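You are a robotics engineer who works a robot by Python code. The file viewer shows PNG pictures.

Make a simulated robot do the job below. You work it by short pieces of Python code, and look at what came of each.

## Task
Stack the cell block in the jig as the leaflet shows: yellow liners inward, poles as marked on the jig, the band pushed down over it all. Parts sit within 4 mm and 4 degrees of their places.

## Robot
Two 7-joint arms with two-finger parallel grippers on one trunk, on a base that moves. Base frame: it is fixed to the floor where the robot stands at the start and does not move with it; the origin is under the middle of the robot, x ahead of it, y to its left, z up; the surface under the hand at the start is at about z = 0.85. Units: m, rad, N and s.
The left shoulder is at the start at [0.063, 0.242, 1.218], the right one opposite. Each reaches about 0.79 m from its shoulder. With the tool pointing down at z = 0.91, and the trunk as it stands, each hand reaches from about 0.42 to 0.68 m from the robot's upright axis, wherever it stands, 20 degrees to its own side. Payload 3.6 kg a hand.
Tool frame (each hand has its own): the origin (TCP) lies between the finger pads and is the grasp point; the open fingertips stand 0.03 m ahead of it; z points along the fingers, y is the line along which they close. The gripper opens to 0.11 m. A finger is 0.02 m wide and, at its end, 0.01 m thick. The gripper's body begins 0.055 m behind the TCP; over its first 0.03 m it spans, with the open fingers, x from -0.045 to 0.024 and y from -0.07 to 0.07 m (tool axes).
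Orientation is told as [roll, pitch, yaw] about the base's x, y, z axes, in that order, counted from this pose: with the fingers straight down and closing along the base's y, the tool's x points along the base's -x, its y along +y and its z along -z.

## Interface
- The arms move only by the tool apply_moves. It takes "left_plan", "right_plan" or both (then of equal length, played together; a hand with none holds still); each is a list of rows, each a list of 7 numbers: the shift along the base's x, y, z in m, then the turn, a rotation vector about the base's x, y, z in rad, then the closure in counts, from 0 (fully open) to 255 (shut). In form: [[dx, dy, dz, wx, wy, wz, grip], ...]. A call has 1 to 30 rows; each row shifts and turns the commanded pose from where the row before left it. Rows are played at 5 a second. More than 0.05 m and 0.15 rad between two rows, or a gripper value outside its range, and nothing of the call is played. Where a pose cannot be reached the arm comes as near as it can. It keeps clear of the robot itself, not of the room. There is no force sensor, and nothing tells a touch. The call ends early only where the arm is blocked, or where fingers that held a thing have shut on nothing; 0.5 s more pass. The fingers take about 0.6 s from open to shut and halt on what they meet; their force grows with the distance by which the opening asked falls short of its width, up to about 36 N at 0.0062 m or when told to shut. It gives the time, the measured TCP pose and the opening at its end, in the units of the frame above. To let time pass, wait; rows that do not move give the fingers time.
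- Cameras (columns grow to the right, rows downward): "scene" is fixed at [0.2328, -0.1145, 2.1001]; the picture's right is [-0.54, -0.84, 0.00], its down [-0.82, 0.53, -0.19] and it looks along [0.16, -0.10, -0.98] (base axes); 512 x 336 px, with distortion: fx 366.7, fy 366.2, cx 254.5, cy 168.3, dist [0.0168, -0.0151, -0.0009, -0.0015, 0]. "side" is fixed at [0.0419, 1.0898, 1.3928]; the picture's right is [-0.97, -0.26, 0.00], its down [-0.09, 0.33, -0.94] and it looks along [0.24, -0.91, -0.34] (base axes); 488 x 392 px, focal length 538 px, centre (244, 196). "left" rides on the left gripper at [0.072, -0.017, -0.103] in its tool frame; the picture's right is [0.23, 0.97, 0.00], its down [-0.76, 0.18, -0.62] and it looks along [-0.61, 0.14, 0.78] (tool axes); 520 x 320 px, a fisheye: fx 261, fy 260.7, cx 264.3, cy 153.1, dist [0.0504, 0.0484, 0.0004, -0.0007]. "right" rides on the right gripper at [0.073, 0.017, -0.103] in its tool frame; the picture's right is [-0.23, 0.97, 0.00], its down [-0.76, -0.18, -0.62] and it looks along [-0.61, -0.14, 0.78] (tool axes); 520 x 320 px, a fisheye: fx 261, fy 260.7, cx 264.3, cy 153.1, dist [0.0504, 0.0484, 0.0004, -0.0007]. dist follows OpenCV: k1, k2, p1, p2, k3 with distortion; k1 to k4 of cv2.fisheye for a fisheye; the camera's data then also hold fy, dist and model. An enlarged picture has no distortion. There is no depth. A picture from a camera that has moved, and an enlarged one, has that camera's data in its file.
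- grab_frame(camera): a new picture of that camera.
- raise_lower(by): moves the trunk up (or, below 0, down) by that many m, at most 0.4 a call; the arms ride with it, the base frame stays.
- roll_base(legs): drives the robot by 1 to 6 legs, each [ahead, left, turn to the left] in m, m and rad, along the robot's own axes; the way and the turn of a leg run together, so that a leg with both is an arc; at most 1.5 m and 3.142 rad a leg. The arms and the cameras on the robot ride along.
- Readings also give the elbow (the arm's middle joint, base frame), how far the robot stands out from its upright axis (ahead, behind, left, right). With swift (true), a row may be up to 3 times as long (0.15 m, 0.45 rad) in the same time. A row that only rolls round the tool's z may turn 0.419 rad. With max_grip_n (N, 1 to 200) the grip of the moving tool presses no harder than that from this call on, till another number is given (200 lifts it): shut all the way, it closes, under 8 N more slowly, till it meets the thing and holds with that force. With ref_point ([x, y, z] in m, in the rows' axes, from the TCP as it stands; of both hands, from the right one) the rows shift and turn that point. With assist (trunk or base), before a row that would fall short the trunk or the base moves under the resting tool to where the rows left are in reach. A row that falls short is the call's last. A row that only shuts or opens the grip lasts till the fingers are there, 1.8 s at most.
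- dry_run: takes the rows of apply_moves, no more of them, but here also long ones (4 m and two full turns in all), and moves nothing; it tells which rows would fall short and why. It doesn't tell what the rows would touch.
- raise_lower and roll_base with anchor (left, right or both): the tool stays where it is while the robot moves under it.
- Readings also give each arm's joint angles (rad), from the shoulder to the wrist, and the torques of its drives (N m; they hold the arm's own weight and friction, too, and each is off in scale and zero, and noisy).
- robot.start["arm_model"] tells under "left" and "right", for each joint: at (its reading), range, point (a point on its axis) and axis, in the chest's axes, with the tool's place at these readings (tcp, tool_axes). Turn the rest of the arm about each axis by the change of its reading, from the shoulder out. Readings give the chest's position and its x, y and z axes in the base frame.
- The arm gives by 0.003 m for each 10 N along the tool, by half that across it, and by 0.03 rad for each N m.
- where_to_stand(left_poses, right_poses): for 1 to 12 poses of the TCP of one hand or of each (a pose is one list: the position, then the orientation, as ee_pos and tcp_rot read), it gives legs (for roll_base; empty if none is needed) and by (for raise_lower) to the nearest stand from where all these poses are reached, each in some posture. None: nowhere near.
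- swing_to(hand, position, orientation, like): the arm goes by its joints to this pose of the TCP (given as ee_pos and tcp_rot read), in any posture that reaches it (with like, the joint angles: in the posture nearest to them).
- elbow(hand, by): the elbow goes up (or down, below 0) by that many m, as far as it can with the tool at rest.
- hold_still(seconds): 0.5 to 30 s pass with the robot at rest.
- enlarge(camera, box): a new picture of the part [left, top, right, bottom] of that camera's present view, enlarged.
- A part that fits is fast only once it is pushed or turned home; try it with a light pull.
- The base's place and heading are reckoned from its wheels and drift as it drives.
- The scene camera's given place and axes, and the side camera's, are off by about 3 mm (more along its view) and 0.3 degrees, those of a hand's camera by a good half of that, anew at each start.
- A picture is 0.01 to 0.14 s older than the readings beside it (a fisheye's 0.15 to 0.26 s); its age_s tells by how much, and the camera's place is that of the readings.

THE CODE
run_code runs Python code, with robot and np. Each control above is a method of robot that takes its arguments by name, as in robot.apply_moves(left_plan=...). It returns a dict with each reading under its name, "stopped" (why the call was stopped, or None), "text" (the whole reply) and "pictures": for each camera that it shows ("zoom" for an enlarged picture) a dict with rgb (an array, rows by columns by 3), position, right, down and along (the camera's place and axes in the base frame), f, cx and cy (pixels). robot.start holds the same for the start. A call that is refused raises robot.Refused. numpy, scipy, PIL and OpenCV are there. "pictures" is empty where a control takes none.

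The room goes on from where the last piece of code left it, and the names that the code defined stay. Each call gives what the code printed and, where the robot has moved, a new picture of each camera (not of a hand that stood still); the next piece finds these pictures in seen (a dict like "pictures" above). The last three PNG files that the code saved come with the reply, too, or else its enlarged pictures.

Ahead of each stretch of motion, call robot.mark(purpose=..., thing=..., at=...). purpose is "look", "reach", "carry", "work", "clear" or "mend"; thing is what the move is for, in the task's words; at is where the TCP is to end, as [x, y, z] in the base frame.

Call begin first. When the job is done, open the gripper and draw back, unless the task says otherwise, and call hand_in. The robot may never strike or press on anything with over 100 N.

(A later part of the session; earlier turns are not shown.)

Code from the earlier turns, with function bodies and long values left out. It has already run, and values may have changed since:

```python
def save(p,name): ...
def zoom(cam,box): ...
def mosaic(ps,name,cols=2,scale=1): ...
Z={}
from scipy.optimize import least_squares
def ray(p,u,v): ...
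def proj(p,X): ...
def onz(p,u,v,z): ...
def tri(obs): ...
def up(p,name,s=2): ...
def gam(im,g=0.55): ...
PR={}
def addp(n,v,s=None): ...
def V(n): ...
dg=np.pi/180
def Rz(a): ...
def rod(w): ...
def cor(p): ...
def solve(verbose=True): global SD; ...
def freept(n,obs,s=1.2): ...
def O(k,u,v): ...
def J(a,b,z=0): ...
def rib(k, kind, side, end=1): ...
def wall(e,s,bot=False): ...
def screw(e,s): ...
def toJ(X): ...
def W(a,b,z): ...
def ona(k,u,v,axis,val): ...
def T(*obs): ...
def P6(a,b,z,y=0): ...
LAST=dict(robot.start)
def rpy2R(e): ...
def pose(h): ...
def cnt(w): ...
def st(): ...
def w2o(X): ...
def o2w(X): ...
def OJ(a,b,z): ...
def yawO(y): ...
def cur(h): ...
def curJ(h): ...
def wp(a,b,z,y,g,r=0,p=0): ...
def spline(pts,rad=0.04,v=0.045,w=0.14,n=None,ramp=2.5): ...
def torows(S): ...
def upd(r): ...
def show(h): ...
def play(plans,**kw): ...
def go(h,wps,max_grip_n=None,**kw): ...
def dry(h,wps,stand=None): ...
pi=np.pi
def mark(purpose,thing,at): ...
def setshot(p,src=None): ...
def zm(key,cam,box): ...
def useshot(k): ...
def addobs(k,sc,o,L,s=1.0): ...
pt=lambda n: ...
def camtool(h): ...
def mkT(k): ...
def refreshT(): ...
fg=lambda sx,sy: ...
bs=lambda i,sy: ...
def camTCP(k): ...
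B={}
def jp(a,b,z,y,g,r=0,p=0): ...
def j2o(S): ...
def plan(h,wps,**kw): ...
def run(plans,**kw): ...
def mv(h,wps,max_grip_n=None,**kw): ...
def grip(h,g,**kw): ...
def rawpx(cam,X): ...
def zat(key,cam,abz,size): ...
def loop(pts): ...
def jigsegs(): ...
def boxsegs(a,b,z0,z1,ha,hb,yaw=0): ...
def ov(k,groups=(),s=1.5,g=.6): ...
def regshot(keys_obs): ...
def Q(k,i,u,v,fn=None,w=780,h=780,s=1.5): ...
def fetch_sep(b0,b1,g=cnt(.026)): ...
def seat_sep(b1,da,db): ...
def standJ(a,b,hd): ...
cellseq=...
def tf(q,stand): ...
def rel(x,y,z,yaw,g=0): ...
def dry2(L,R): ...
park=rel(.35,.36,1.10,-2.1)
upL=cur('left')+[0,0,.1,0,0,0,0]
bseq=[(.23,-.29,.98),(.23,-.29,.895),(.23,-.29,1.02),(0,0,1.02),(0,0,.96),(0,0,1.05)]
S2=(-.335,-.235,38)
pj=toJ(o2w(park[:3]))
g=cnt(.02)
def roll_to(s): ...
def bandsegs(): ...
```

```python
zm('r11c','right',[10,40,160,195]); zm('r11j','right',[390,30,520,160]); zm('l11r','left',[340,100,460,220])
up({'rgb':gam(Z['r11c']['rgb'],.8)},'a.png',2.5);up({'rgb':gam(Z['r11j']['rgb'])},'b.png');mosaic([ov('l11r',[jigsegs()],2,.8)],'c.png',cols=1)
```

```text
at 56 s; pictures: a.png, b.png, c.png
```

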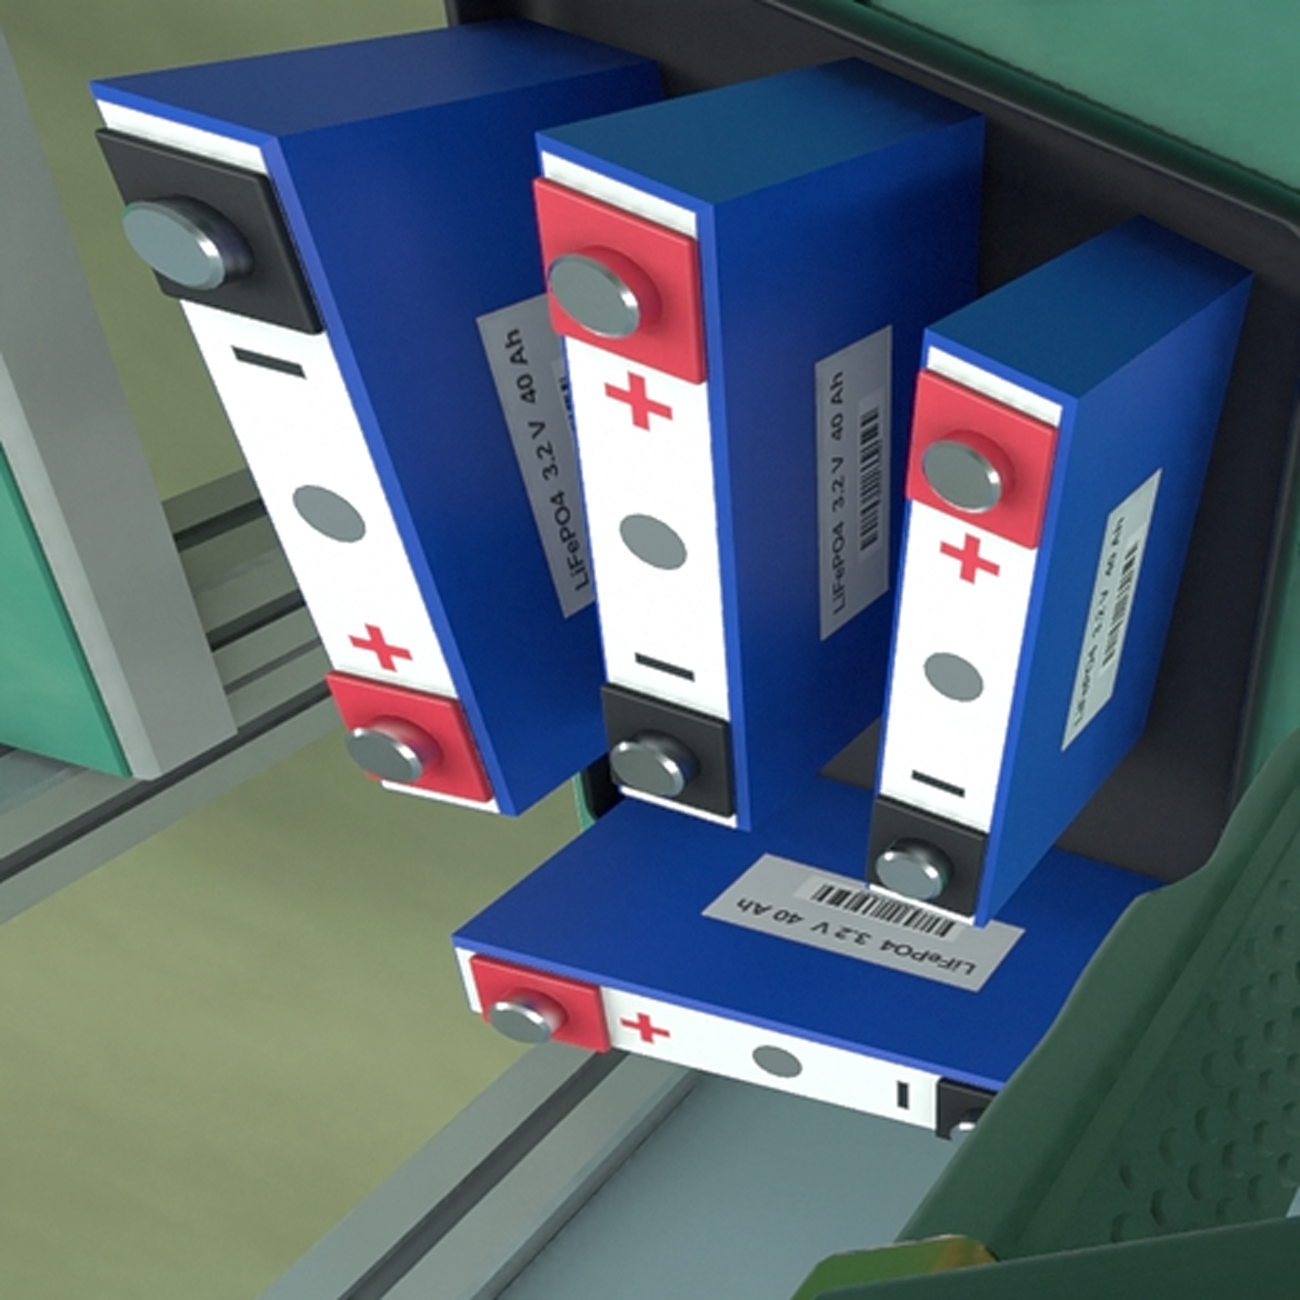

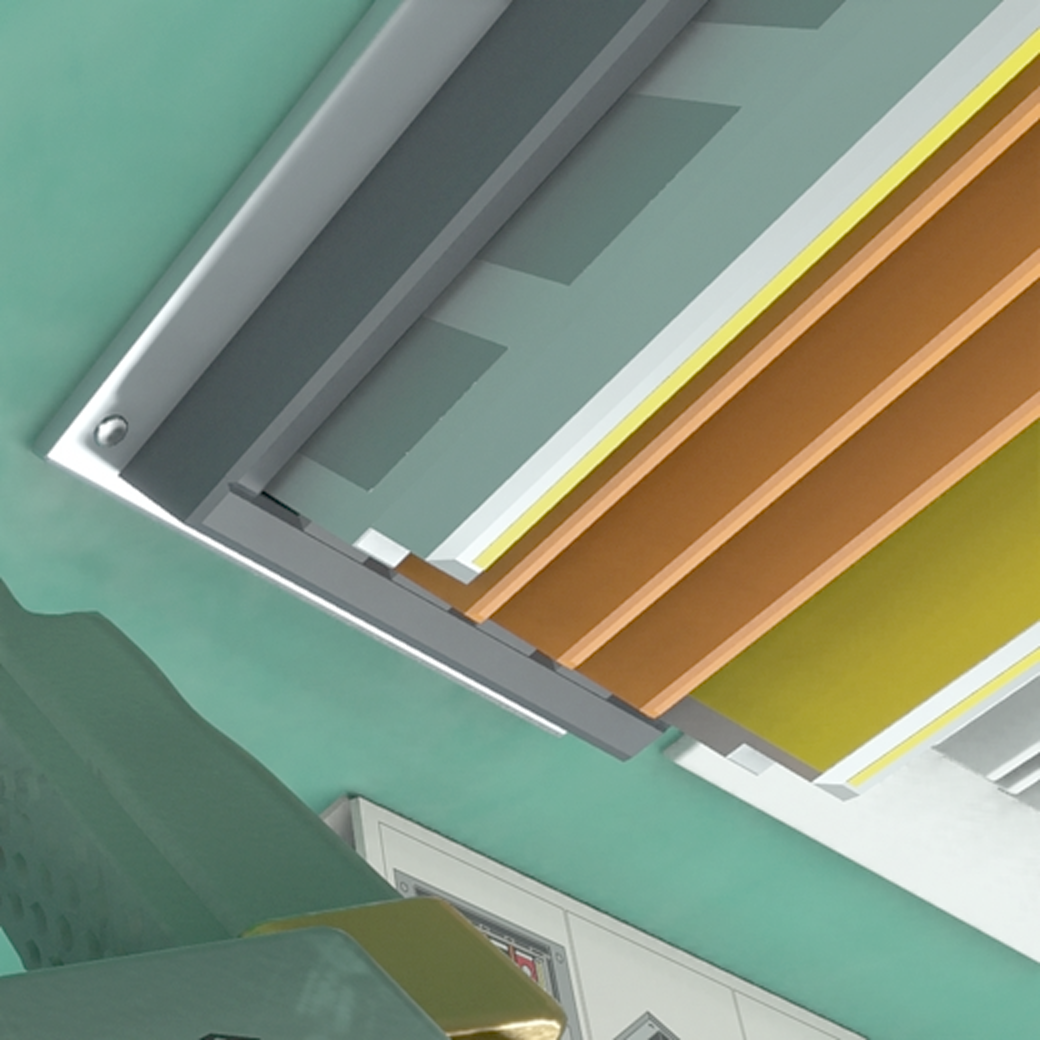

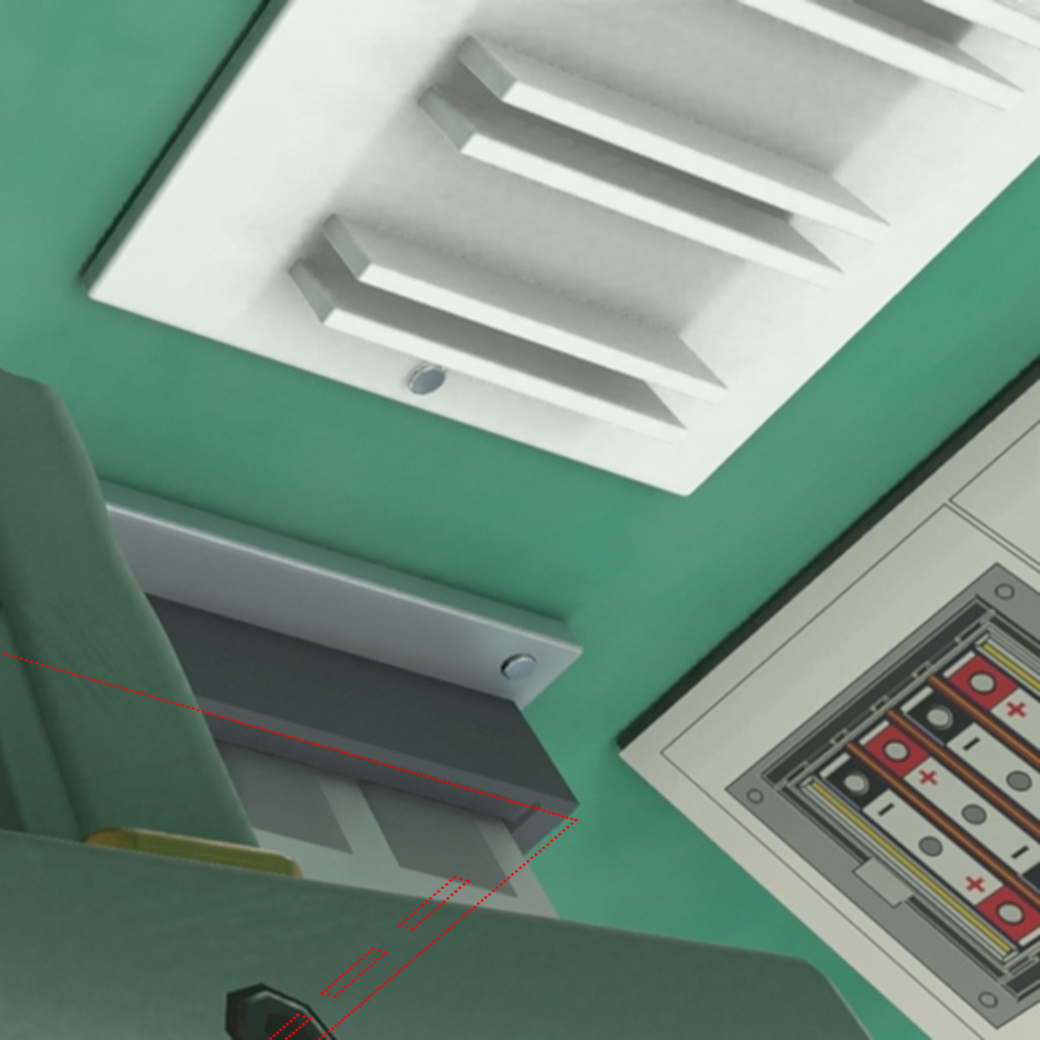

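```python
SH=[.0008]*3+[.002]*3
for n in PR:
    if n.startswith('sh_'): PR[n][2]=np.array(SH)
refreshT()
addobs('r11',2,(0,0),[(pt('bnr'),377,186),(pt('bnl'),929,445),(pt('bfl'),692,822),(pt('bfr'),241,659),(pt('bscrew'),672,288)])
addobs('r11j',2,(0,0),[(screw(1,-1),112,431),(wall(1,-1,1),118,475),(wall(1,-1),188,525),(wall(1,1),627,761)])
addobs('l11r',2,(0,0),[(screw(1,1),520,667),(wall(1,1,1),514,701),(wall(1,1),578,804),(pt('rscrew'),428,381)])
addobs('r11c',2.5,(0,0),[(pt('c1+'),961,475),(pt('c1o'),953,677),(pt('c1-'),908,874),(pt('c2+'),594,296),(pt('c2o'),653,541),(pt('c2-'),648,769),(pt('c3-'),171,246),(pt('c3o'),329,513),(pt('c3+'),386,754)])
freept('c4o',[('r11c',777/2.5,1061/2.5),O('s_cells',322,576)]); freept('c4+',[('r11c',521/2.5,1022/2.5),O('s_cells',398,543)])
solve()
for n in PR:
    if n[:3] in('cam','st1','st2','jig','sh_'): print(n,V(n),SD[n])
CELL={}
for i in (1,2,3,4):
    p,m,o=[toJ(V('pt_c%d%s'%(i,s))) for s in '+-o']; d=(m-p) if i<3 else (p-m); CELL[i]=np.r_[((p+m)/2+o)[:2]/2,o[2],np.arctan2(d[1],d[0])]; print(i,CELL[i],CELL[i][3]/dg,(p+m)/2-o)
print(camTCP('r11'),curJ('right'))
c=CELL[1]; print([Rz(-c[3])@(ona('r11c',u/2.5,v/2.5,2,c[2]-.0005)-c[:3]) for u,v in[(924,329),(1078,399),(988,925)]])
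mosaic([ov('r11c',[sum([boxsegs(c[0],c[1],.855,c[2]-.0005,.074,.0135,c[3]) for c in CELL.values()],[])],2.5,.7)],'a.png',cols=1)
```

```text
rms 0.5167856671632458
cam_scene [-0.001   0.0014 -0.0033 -0.0011 -0.0014  0.0023] [0.0024 0.0024 0.002  0.002  0.002  0.0014]
cam_side [ 0.0033  0.0016 -0.0003  0.0004 -0.0008 -0.0014] [0.002  0.0018 0.0029 0.0012 0.0013 0.0018]
cam_left [-0.0009 -0.0008  0.0008  0.0023  0.0006  0.0007] [0.0002 0.0005 0.0009 0.0015 0.0011 0.0007]
cam_right [ 0.0002  0.0007  0.0019  0.0003 -0.0018 -0.0057] [0.0002 0.0005 0.0009 0.0015 0.0011 0.0007]
jig [ 0.2579 -0.1462  0.9011 -0.2104] [0.0008 0.0008 0.0012 0.0014]
st1 [0.0029 0.0015 0.002 ] [0.0011 0.0011 0.0022]
sh_left_0.0 [ 0.0004 -0.0011  0.0008  0.0015  0.0009 -0.001 ] [0.0007 0.0008 0.0005 0.0017 0.0018 0.0015]
sh_right_0.0 [-0.0003  0.0009  0.0001 -0.0024  0.0003  0.0003] [0.0007 0.0008 0.0005 0.0013 0.0016 0.0014]
sh_left_1.8 [-0.0005  0.0003 -0.0002  0.0002  0.0016  0.    ] [0.0007 0.0007 0.0006 0.0018 0.002  0.0017]
sh_right_1.8 [ 0.0005 -0.0003 -0.0003 -0.0005 -0.0003 -0.001 ] [0.0007 0.0007 0.0006 0.0016 0.0017 0.0017]
sh_left_9.7 [-0.  0. -0.  0.  0.  0.] [0.0008 0.0008 0.0008 0.002  0.002  0.002 ]
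sh_right_9.7 [ 0. -0.  0.  0.  0. -0.] [0.0008 0.0008 0.0008 0.002  0.002  0.002 ]
st2 [ 0.0055 -0.0006 -0.0115] [0.0013 0.0014 0.0022]
sh_right_56.0 [-0.     -0.0001 -0.0004  0.0004 -0.0002 -0.0001] [0.0007 0.0008 0.0005 0.0015 0.0018 0.0018]
sh_left_56.0 [ 0.      0.0001  0.0001 -0.0003 -0.0002  0.0002] [0.0007 0.0008 0.0007 0.0019 0.0018 0.0018]
1 [ 0.2859 -0.4647  0.9519 -0.0828] -4.74248757556725 [-0.0003 -0.0001  0.0085]
2 [ 0.2779 -0.5211  0.9518 -0.0106] -0.6095062728506182 [-0.0002  0.0002  0.0085]
3 [ 0.2982 -0.5803  0.9515  0.1144] 6.557015085322184 [-0.0002 -0.0001  0.0082]
4 [ 0.4312 -0.5049  0.9515 -1.5579] -89.26164738762903 [-0.0002 -0.0001  0.0084]
(array([ 0.1363, -0.3099,  1.1168]), array([-0.001 , -0.0001,  0.6479])) [ 0.137  -0.3104  1.1181 -0.002  -0.001   0.6488]
[array([-0.0744, -0.0133, -0.0005]), array([-0.0749,  0.0137, -0.0005]), array([ 0.0705,  0.0155, -0.0005])]
at 56 s; pictures: a.png
```

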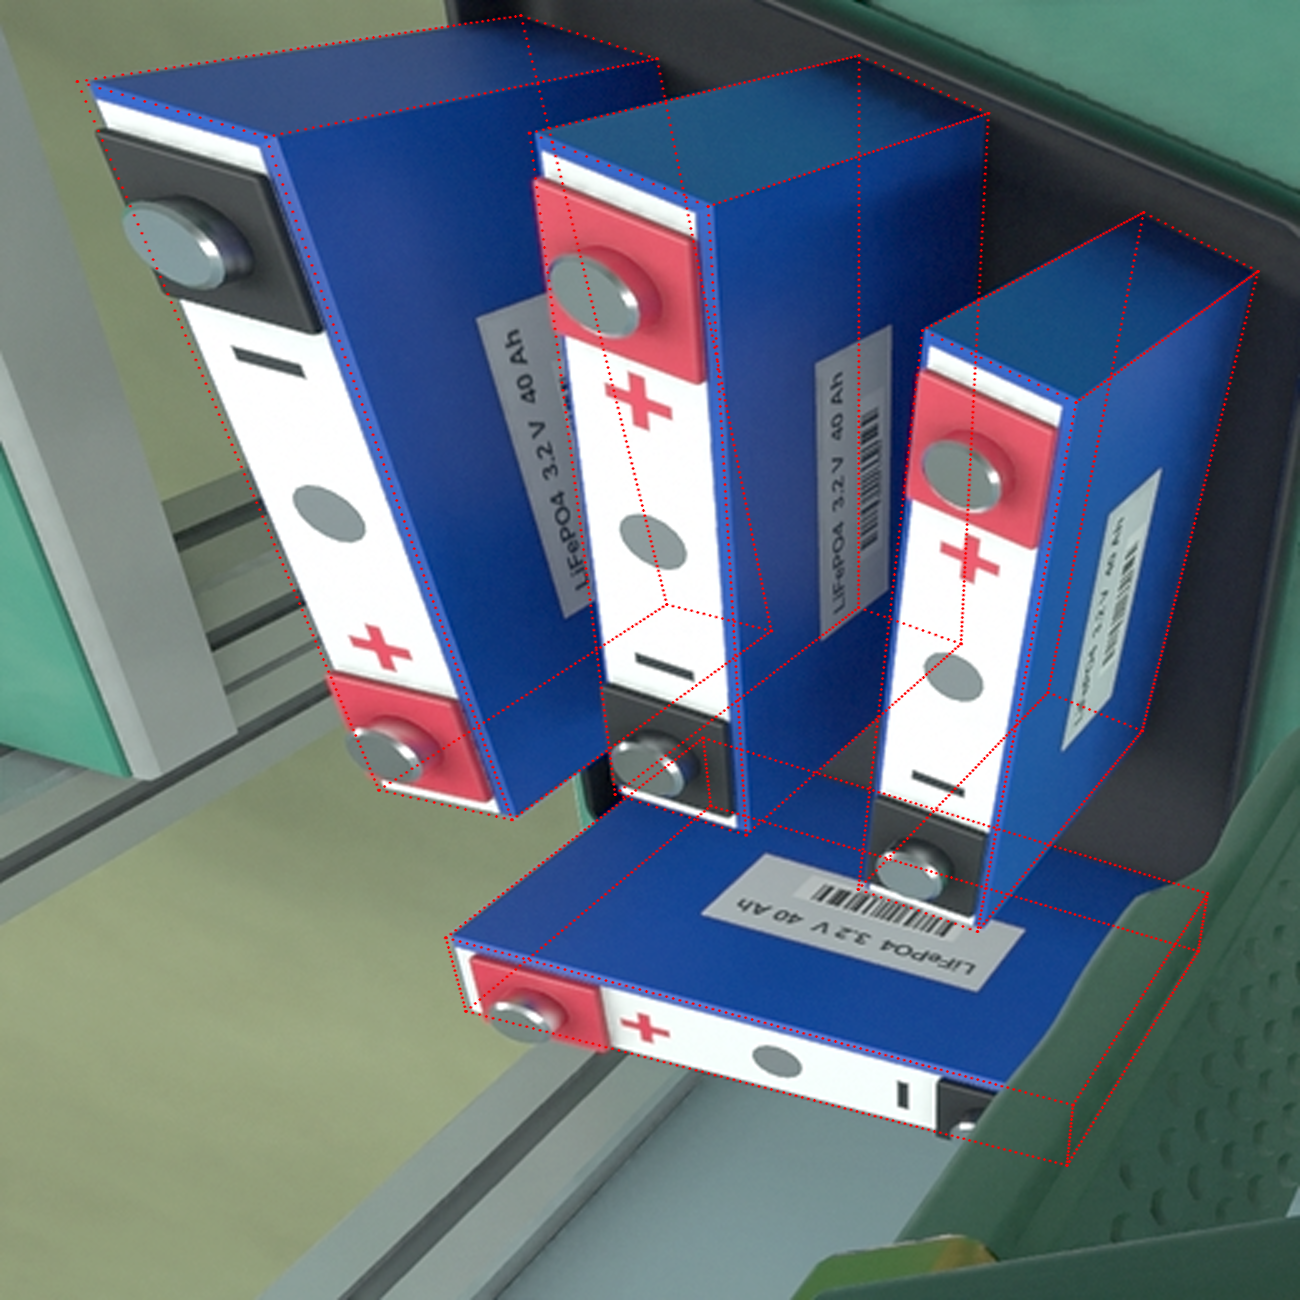

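```python
t,e=camTCP('r11'); B['right']=np.r_[t,e]
c=CELL[1]; g=cnt(.043)
mark('reach','cell',OJ(c[0],c[1],.9705))
mv('right',[jp(c[0],c[1],1.04,c[3],g),jp(c[0],c[1],.99,c[3],g)],rad=.04)
def cellsegs(c,z0=.8545,z1=.950): return boxsegs(c[0],c[1],z0,z1,.074,.0135,c[3])
zm('r12','right',[160,0,360,200]); mosaic([ov('r12',[cellsegs(c)],2,.8)],'a.png',cols=1); print(camTCP('r12'))
zat('d12','side',(c[0],c[1],.94),80); mosaic([ov('d12',[cellsegs(c)],2,.8)],'b.png',cols=1)
```

```text
right J [ 0.2842 -0.4655  0.9899  0.005   0.002  -0.0812] open 0.044 q [1.122, 1.644, -1.155, 1.747, 2.101, -1.693, 1.351] tau [5.38, 9.37, 6.65, 0.39, -0.05, 0.09, 0.12] t 58.4
(array([ 0.2863, -0.4652,  0.9904]), array([ 0.0034,  0.0011, -0.0799]))
at 58 s; pictures: scene, right, side, a.png, b.png
```

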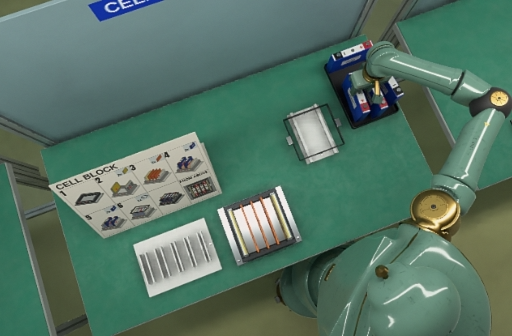

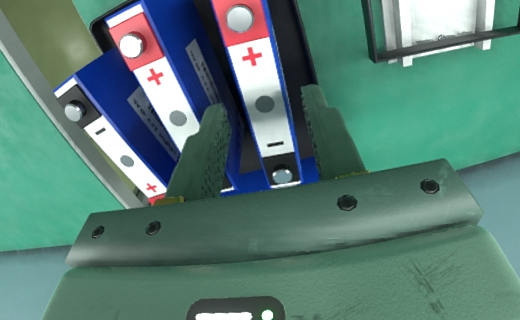

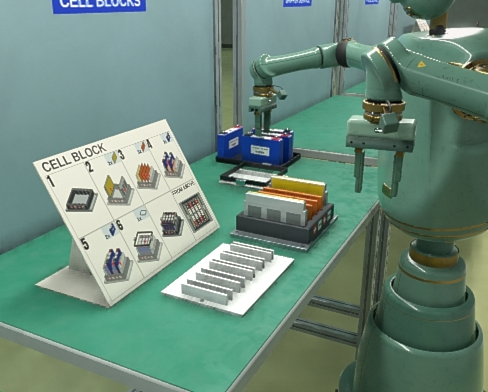

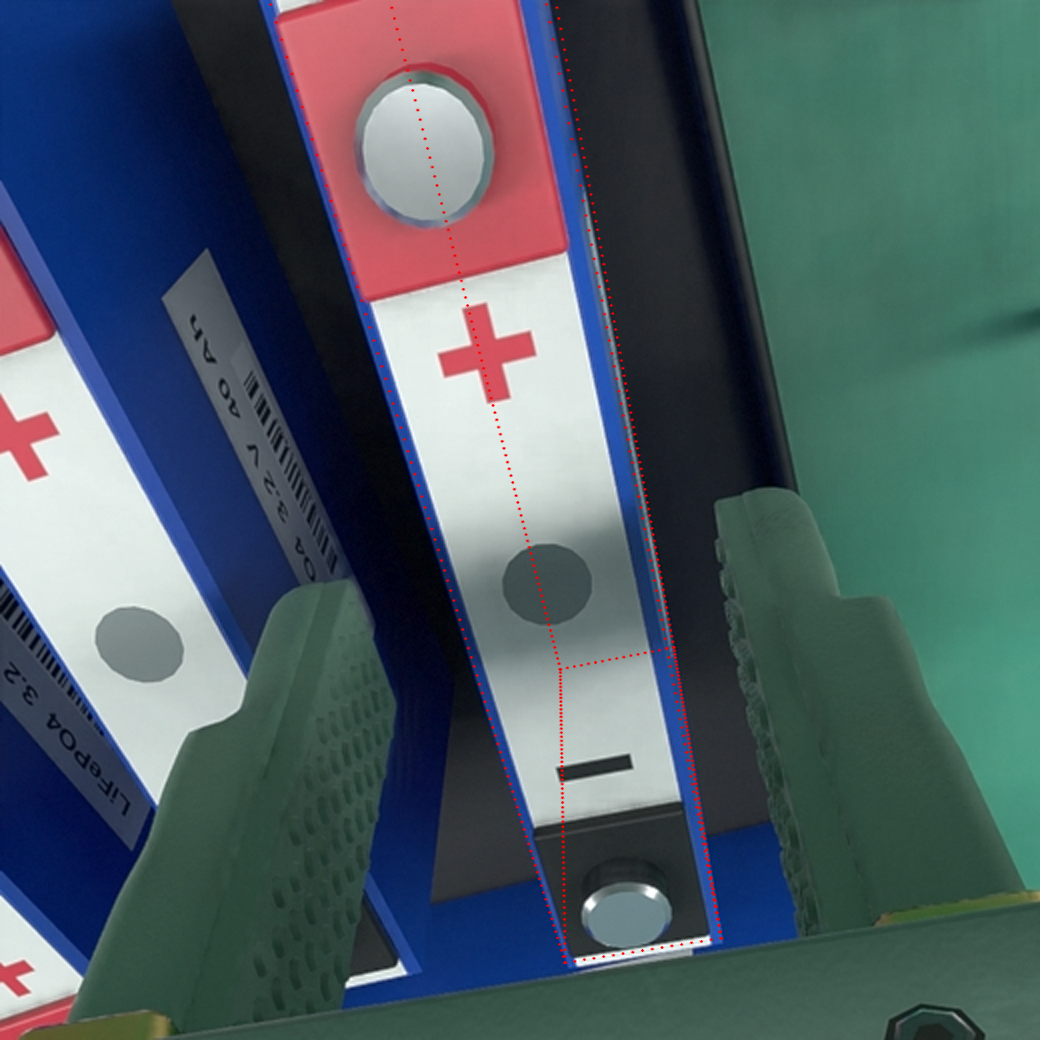

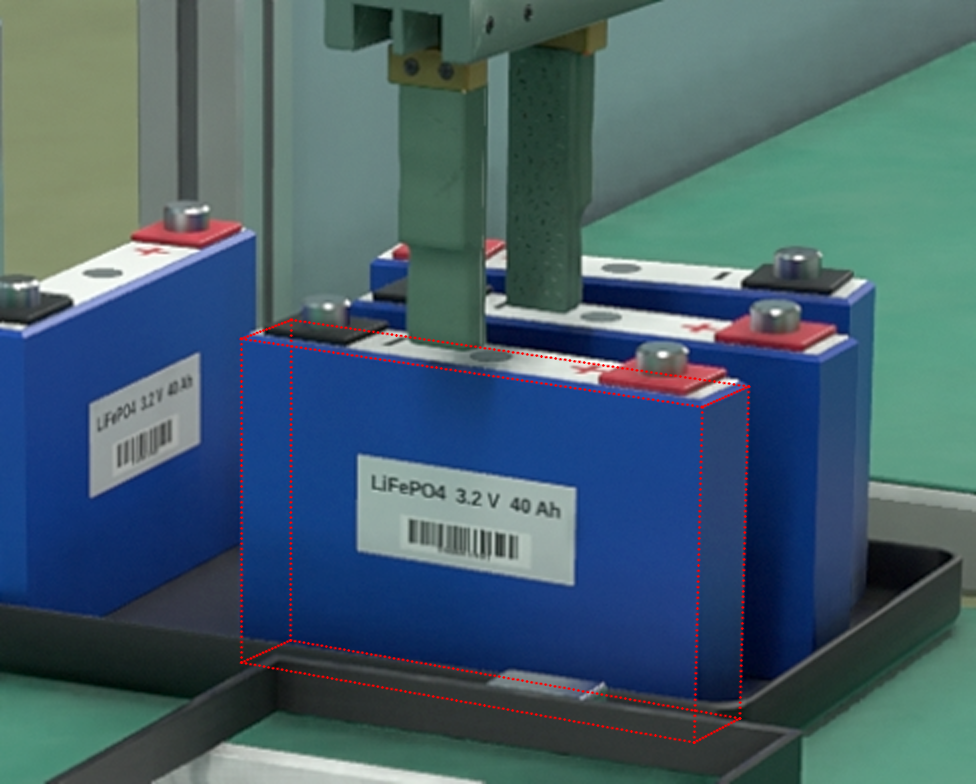

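```python
def cellInTool(k,near,mid,far,s=2):
    c=cor(Z[mkT(k)]); P=np.array([[.0543,0,-.0084],[0,0,0],[-.0543,0,-.0084]])
    ob=[(p,np.array(o)/s) for p,o in zip(P,(near,mid,far)) if o is not None]
    def res(x): return np.r_[np.concatenate([proj(c,x[:3]+rod([0,x[3],x[4]])@p)-o for p,o in ob]),x[3]/.003]
    S=least_squares(res,[0,0,.03,0,0],x_scale=1e-3); print('cell top in tool',S.x,'res',S.fun); return S.x
x=cellInTool('r12',(424,151),(547,584),(626,916))
c=CELL[1]
B['right']=np.r_[c[:3]+Rz(c[3])@[x[0],-x[1],x[2]],.003,.001,c[3]+x[4]]; print(B['right'])
ZG=c[2]+.03-.012
mv('right',[jp(c[0],c[1],ZG,c[3],cnt(.039))],v=.015)
grip('right',255)
mark('carry','cell',OJ(0,.0514,.99))
mv('right',[jp(c[0],c[1],ZG+.03,c[3],255)],v=.02)
zm('r13','right',[160,0,360,200]); up(Z['r13'],'a.png')
zat('d13','side',(c[0],c[1],.95),80); mosaic([ov('d13',[cellsegs(c,.8845,.98)],2,.8)],'b.png',cols=1)
```

```text
cell top in tool [-0.0022 -0.0003  0.0399 -0.0002 -0.0048] res [-0.0198 -0.1476  0.0443  0.4607 -0.0209 -0.308  -0.0521]
[ 0.2837 -0.4643  0.9918  0.003   0.001  -0.0876]
right J [ 0.2874 -0.4656  0.9688 -0.007  -0.004  -0.0822] open 0.041 q [1.091, 1.621, -1.185, 1.728, 2.044, -1.623, 1.326] tau [5.23, 9.55, 6.57, 0.19, 0.04, 0.09, 0.01] t 59.7
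right J [ 0.2875 -0.4656  0.969  -0.008  -0.002  -0.0822] open 0.0267 q [1.091, 1.621, -1.183, 1.728, 2.046, -1.627, 1.328] tau [5.63, 9.29, 7.06, 0.0, -0.04, 0.14, 0.08] t 60.6
right J [ 0.2881 -0.4673  0.9975 -0.007  -0.002  -0.0822] open 0.0267 q [1.119, 1.641, -1.124, 1.744, 2.114, -1.738, 1.372] tau [7.19, 10.38, 9.28, 0.16, -0.06, 0.12, 0.05] t 61.7
at 62 s; pictures: scene, right, side, a.png, b.png
```

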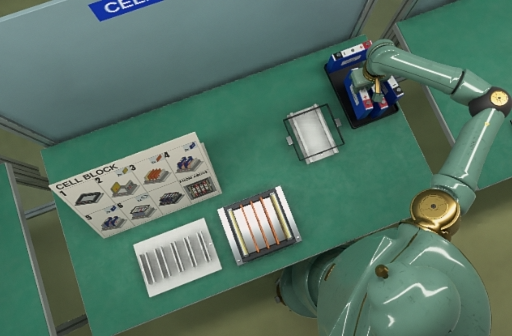

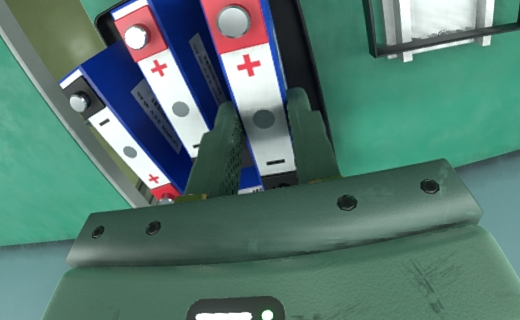

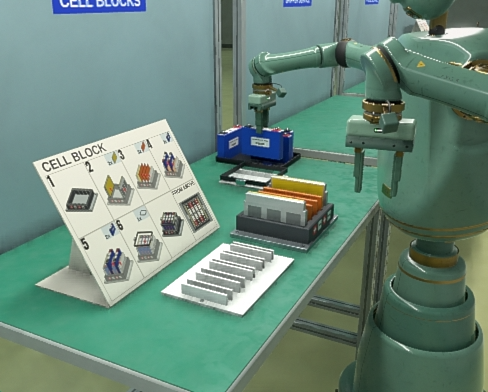

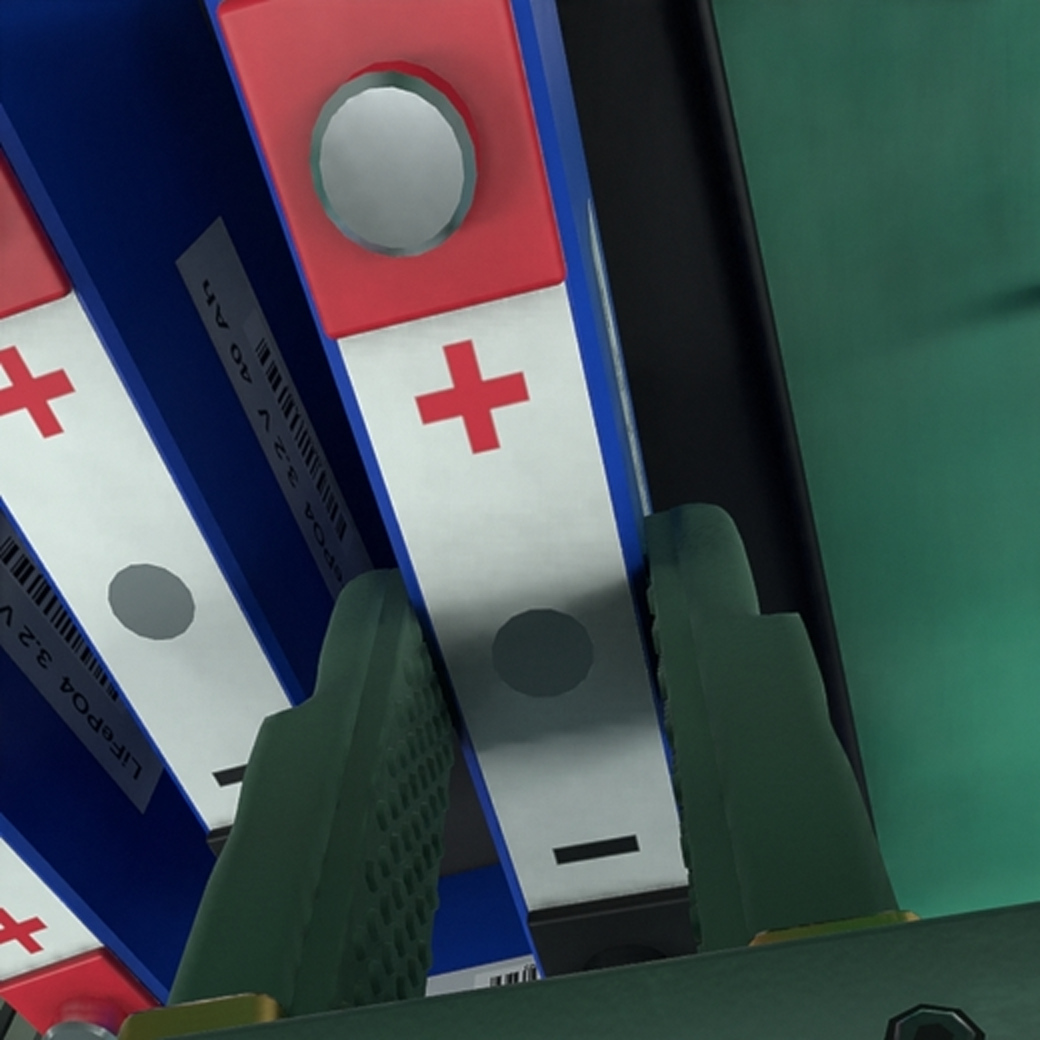

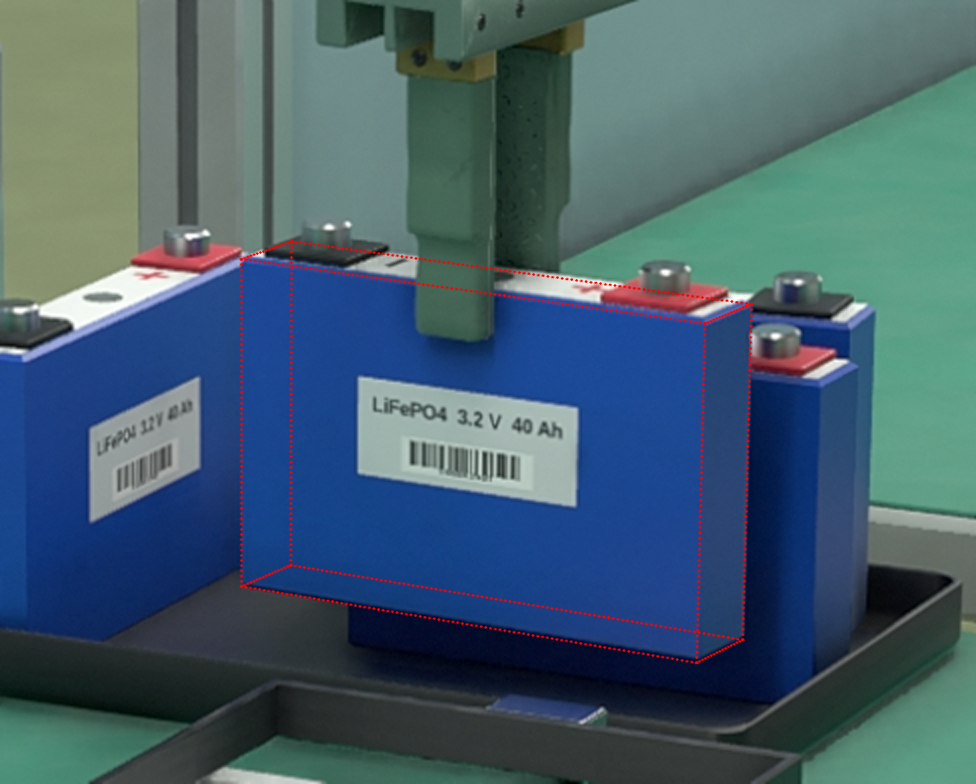

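```python
x=cellInTool('r13',(393,166),(543,653),None)
B['right'][3]=-.004
b1=.0514
mv('right',[jp(c[0],c[1],1.06,c[3],255),jp(.15,-.28,1.10,0,255),jp(0,b1,1.10,0,255),jp(0,b1,1.08,0,255)],rad=[.05,.1,.02],v=.04)
def lookcell(b1,zb,zs=None):
    G=[jigsegs(),cellsegs([0,b1,0,0],zb+.0015,zb+.0955)]
    zat('d14','side',(0,b1,zb+.03 if zs is None else zs),100); zat('s14','scene',(0,b1,.98),100)
    mosaic([ov(k,G,2.2) for k in('d14','s14')],'a.png',cols=1)
lookcell(b1,.964)
zm('r14','right',[160,0,360,200]); mosaic([ov('r14',[jigsegs()],2)],'b.png',cols=1); print(camTCP('r14'))
```

```text
cell top in tool [ 0.0003  0.0001  0.0183 -0.     -0.009 ] res [ 0.  0.  0.  0. -0.]
right J [ 0.0021  0.049   1.0792  0.002  -0.004  -0.0012] open 0.0267 q [1.785, 0.124, -1.522, 1.559, 2.32, -1.998, 2.747] tau [14.28, 1.67, 9.36, -0.09, 0.07, 0.11, -0.02] t 65.9
(array([0.0028, 0.0487, 1.0781]), array([ 0.0018, -0.0049,  0.0002]))
at 66 s; pictures: scene, right, side, a.png, b.png
```

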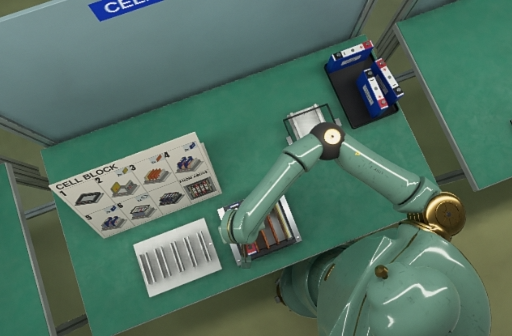

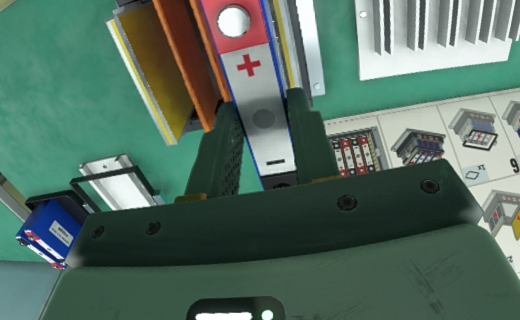

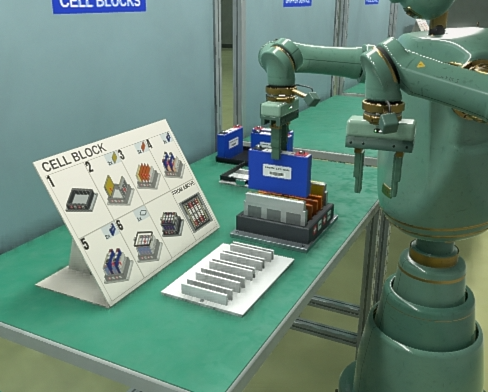

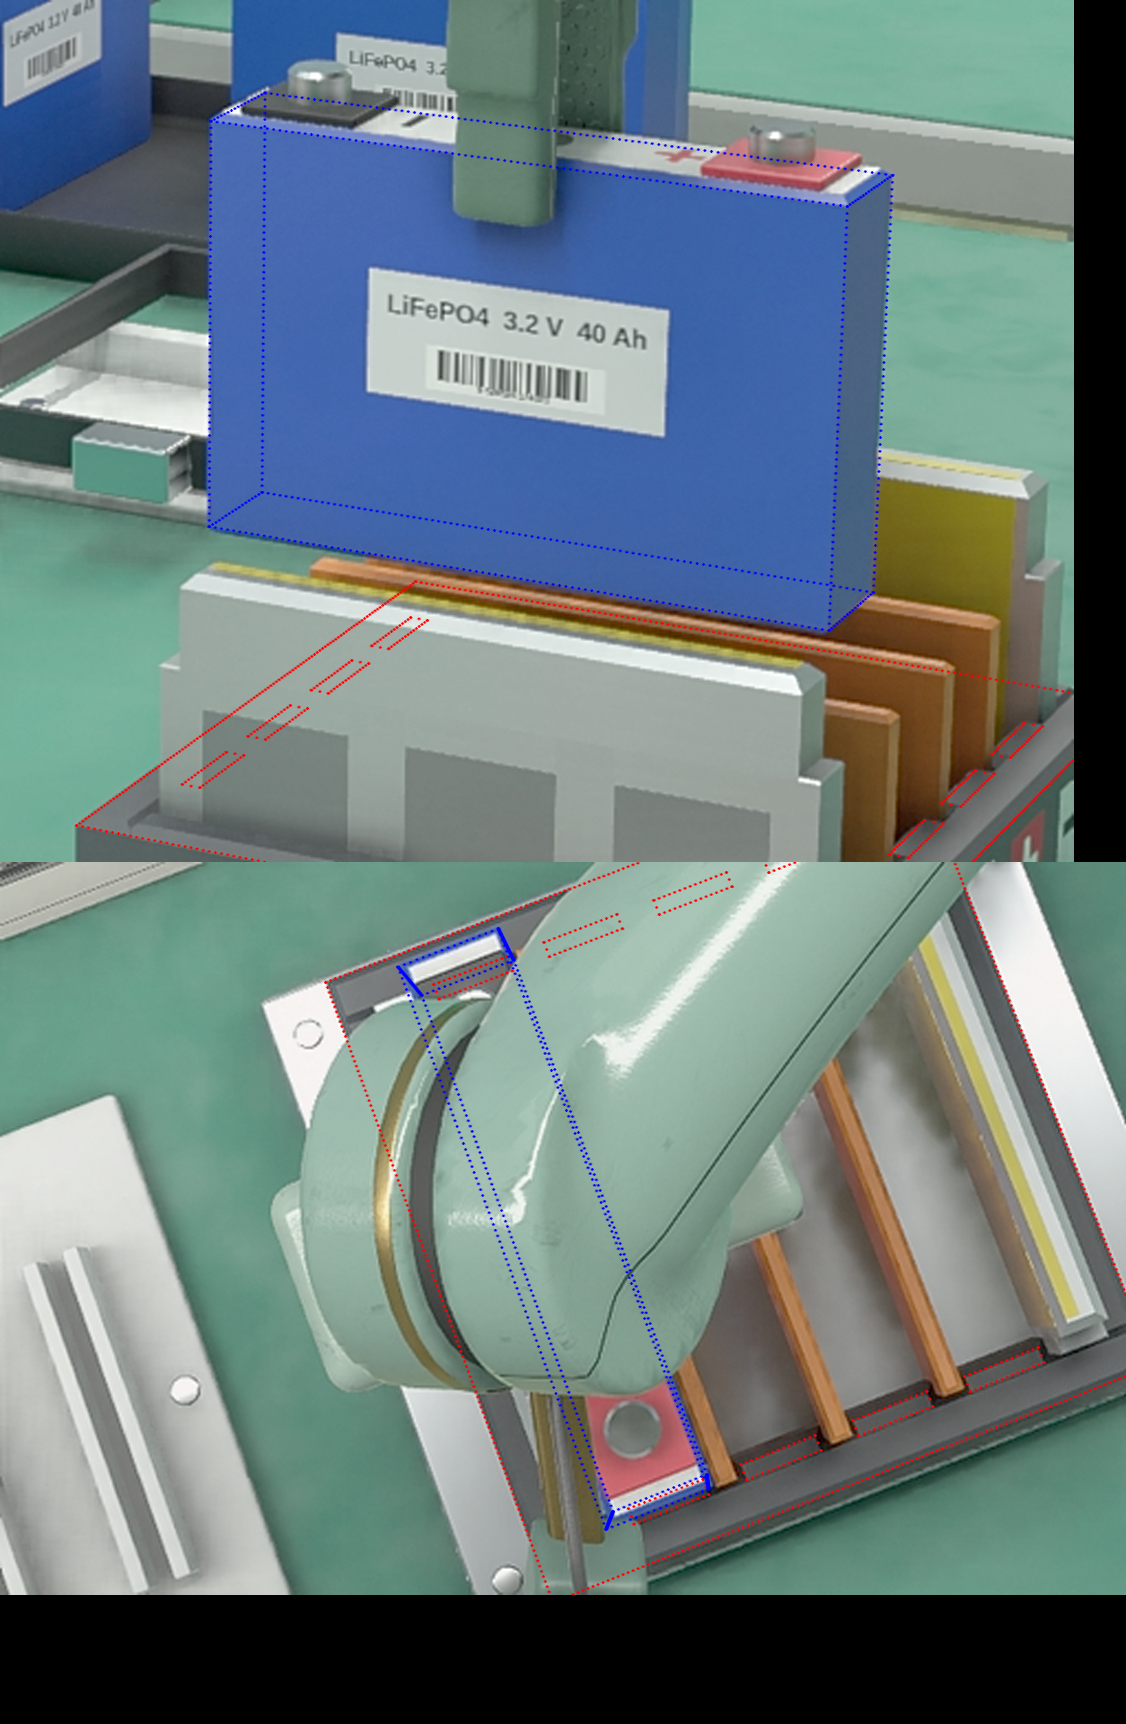

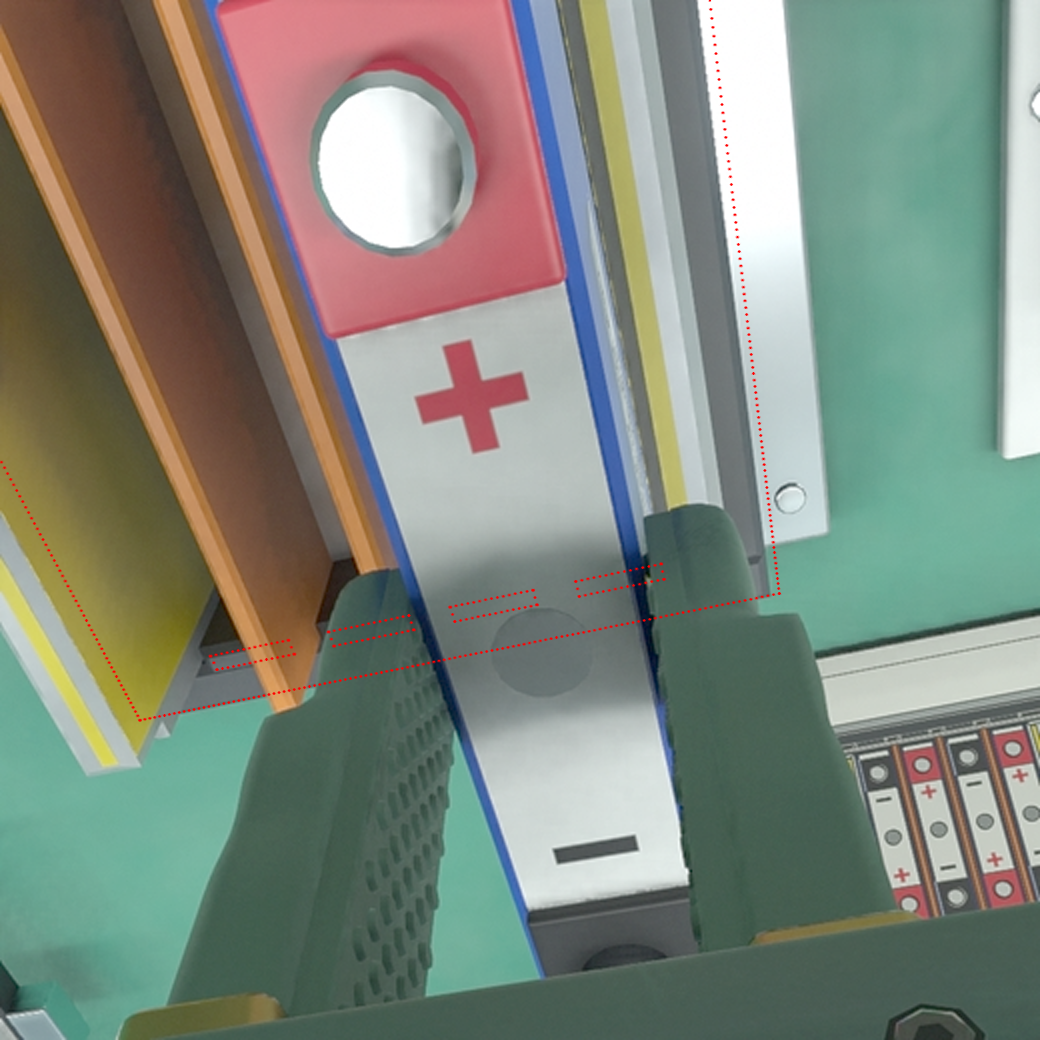

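```python
mv('right',[jp(0,b1,.991,0,255)],v=.012)
lookcell(b1,.875,.93)
zm('r15','right',[160,0,360,200]); mosaic([ov('r15',[],2)],'b.png',cols=1)
```

```text
right J [ 0.0041  0.0494  0.9898 -0.004   0.003   0.0058] open 0.0267 q [1.576, 0.122, -1.552, 1.552, 2.08, -1.916, 2.688] tau [15.12, 0.15, 9.38, 0.27, -0.36, -0.43, -0.13] t 68.4
at 68 s; pictures: scene, right, side, a.png, b.png
```

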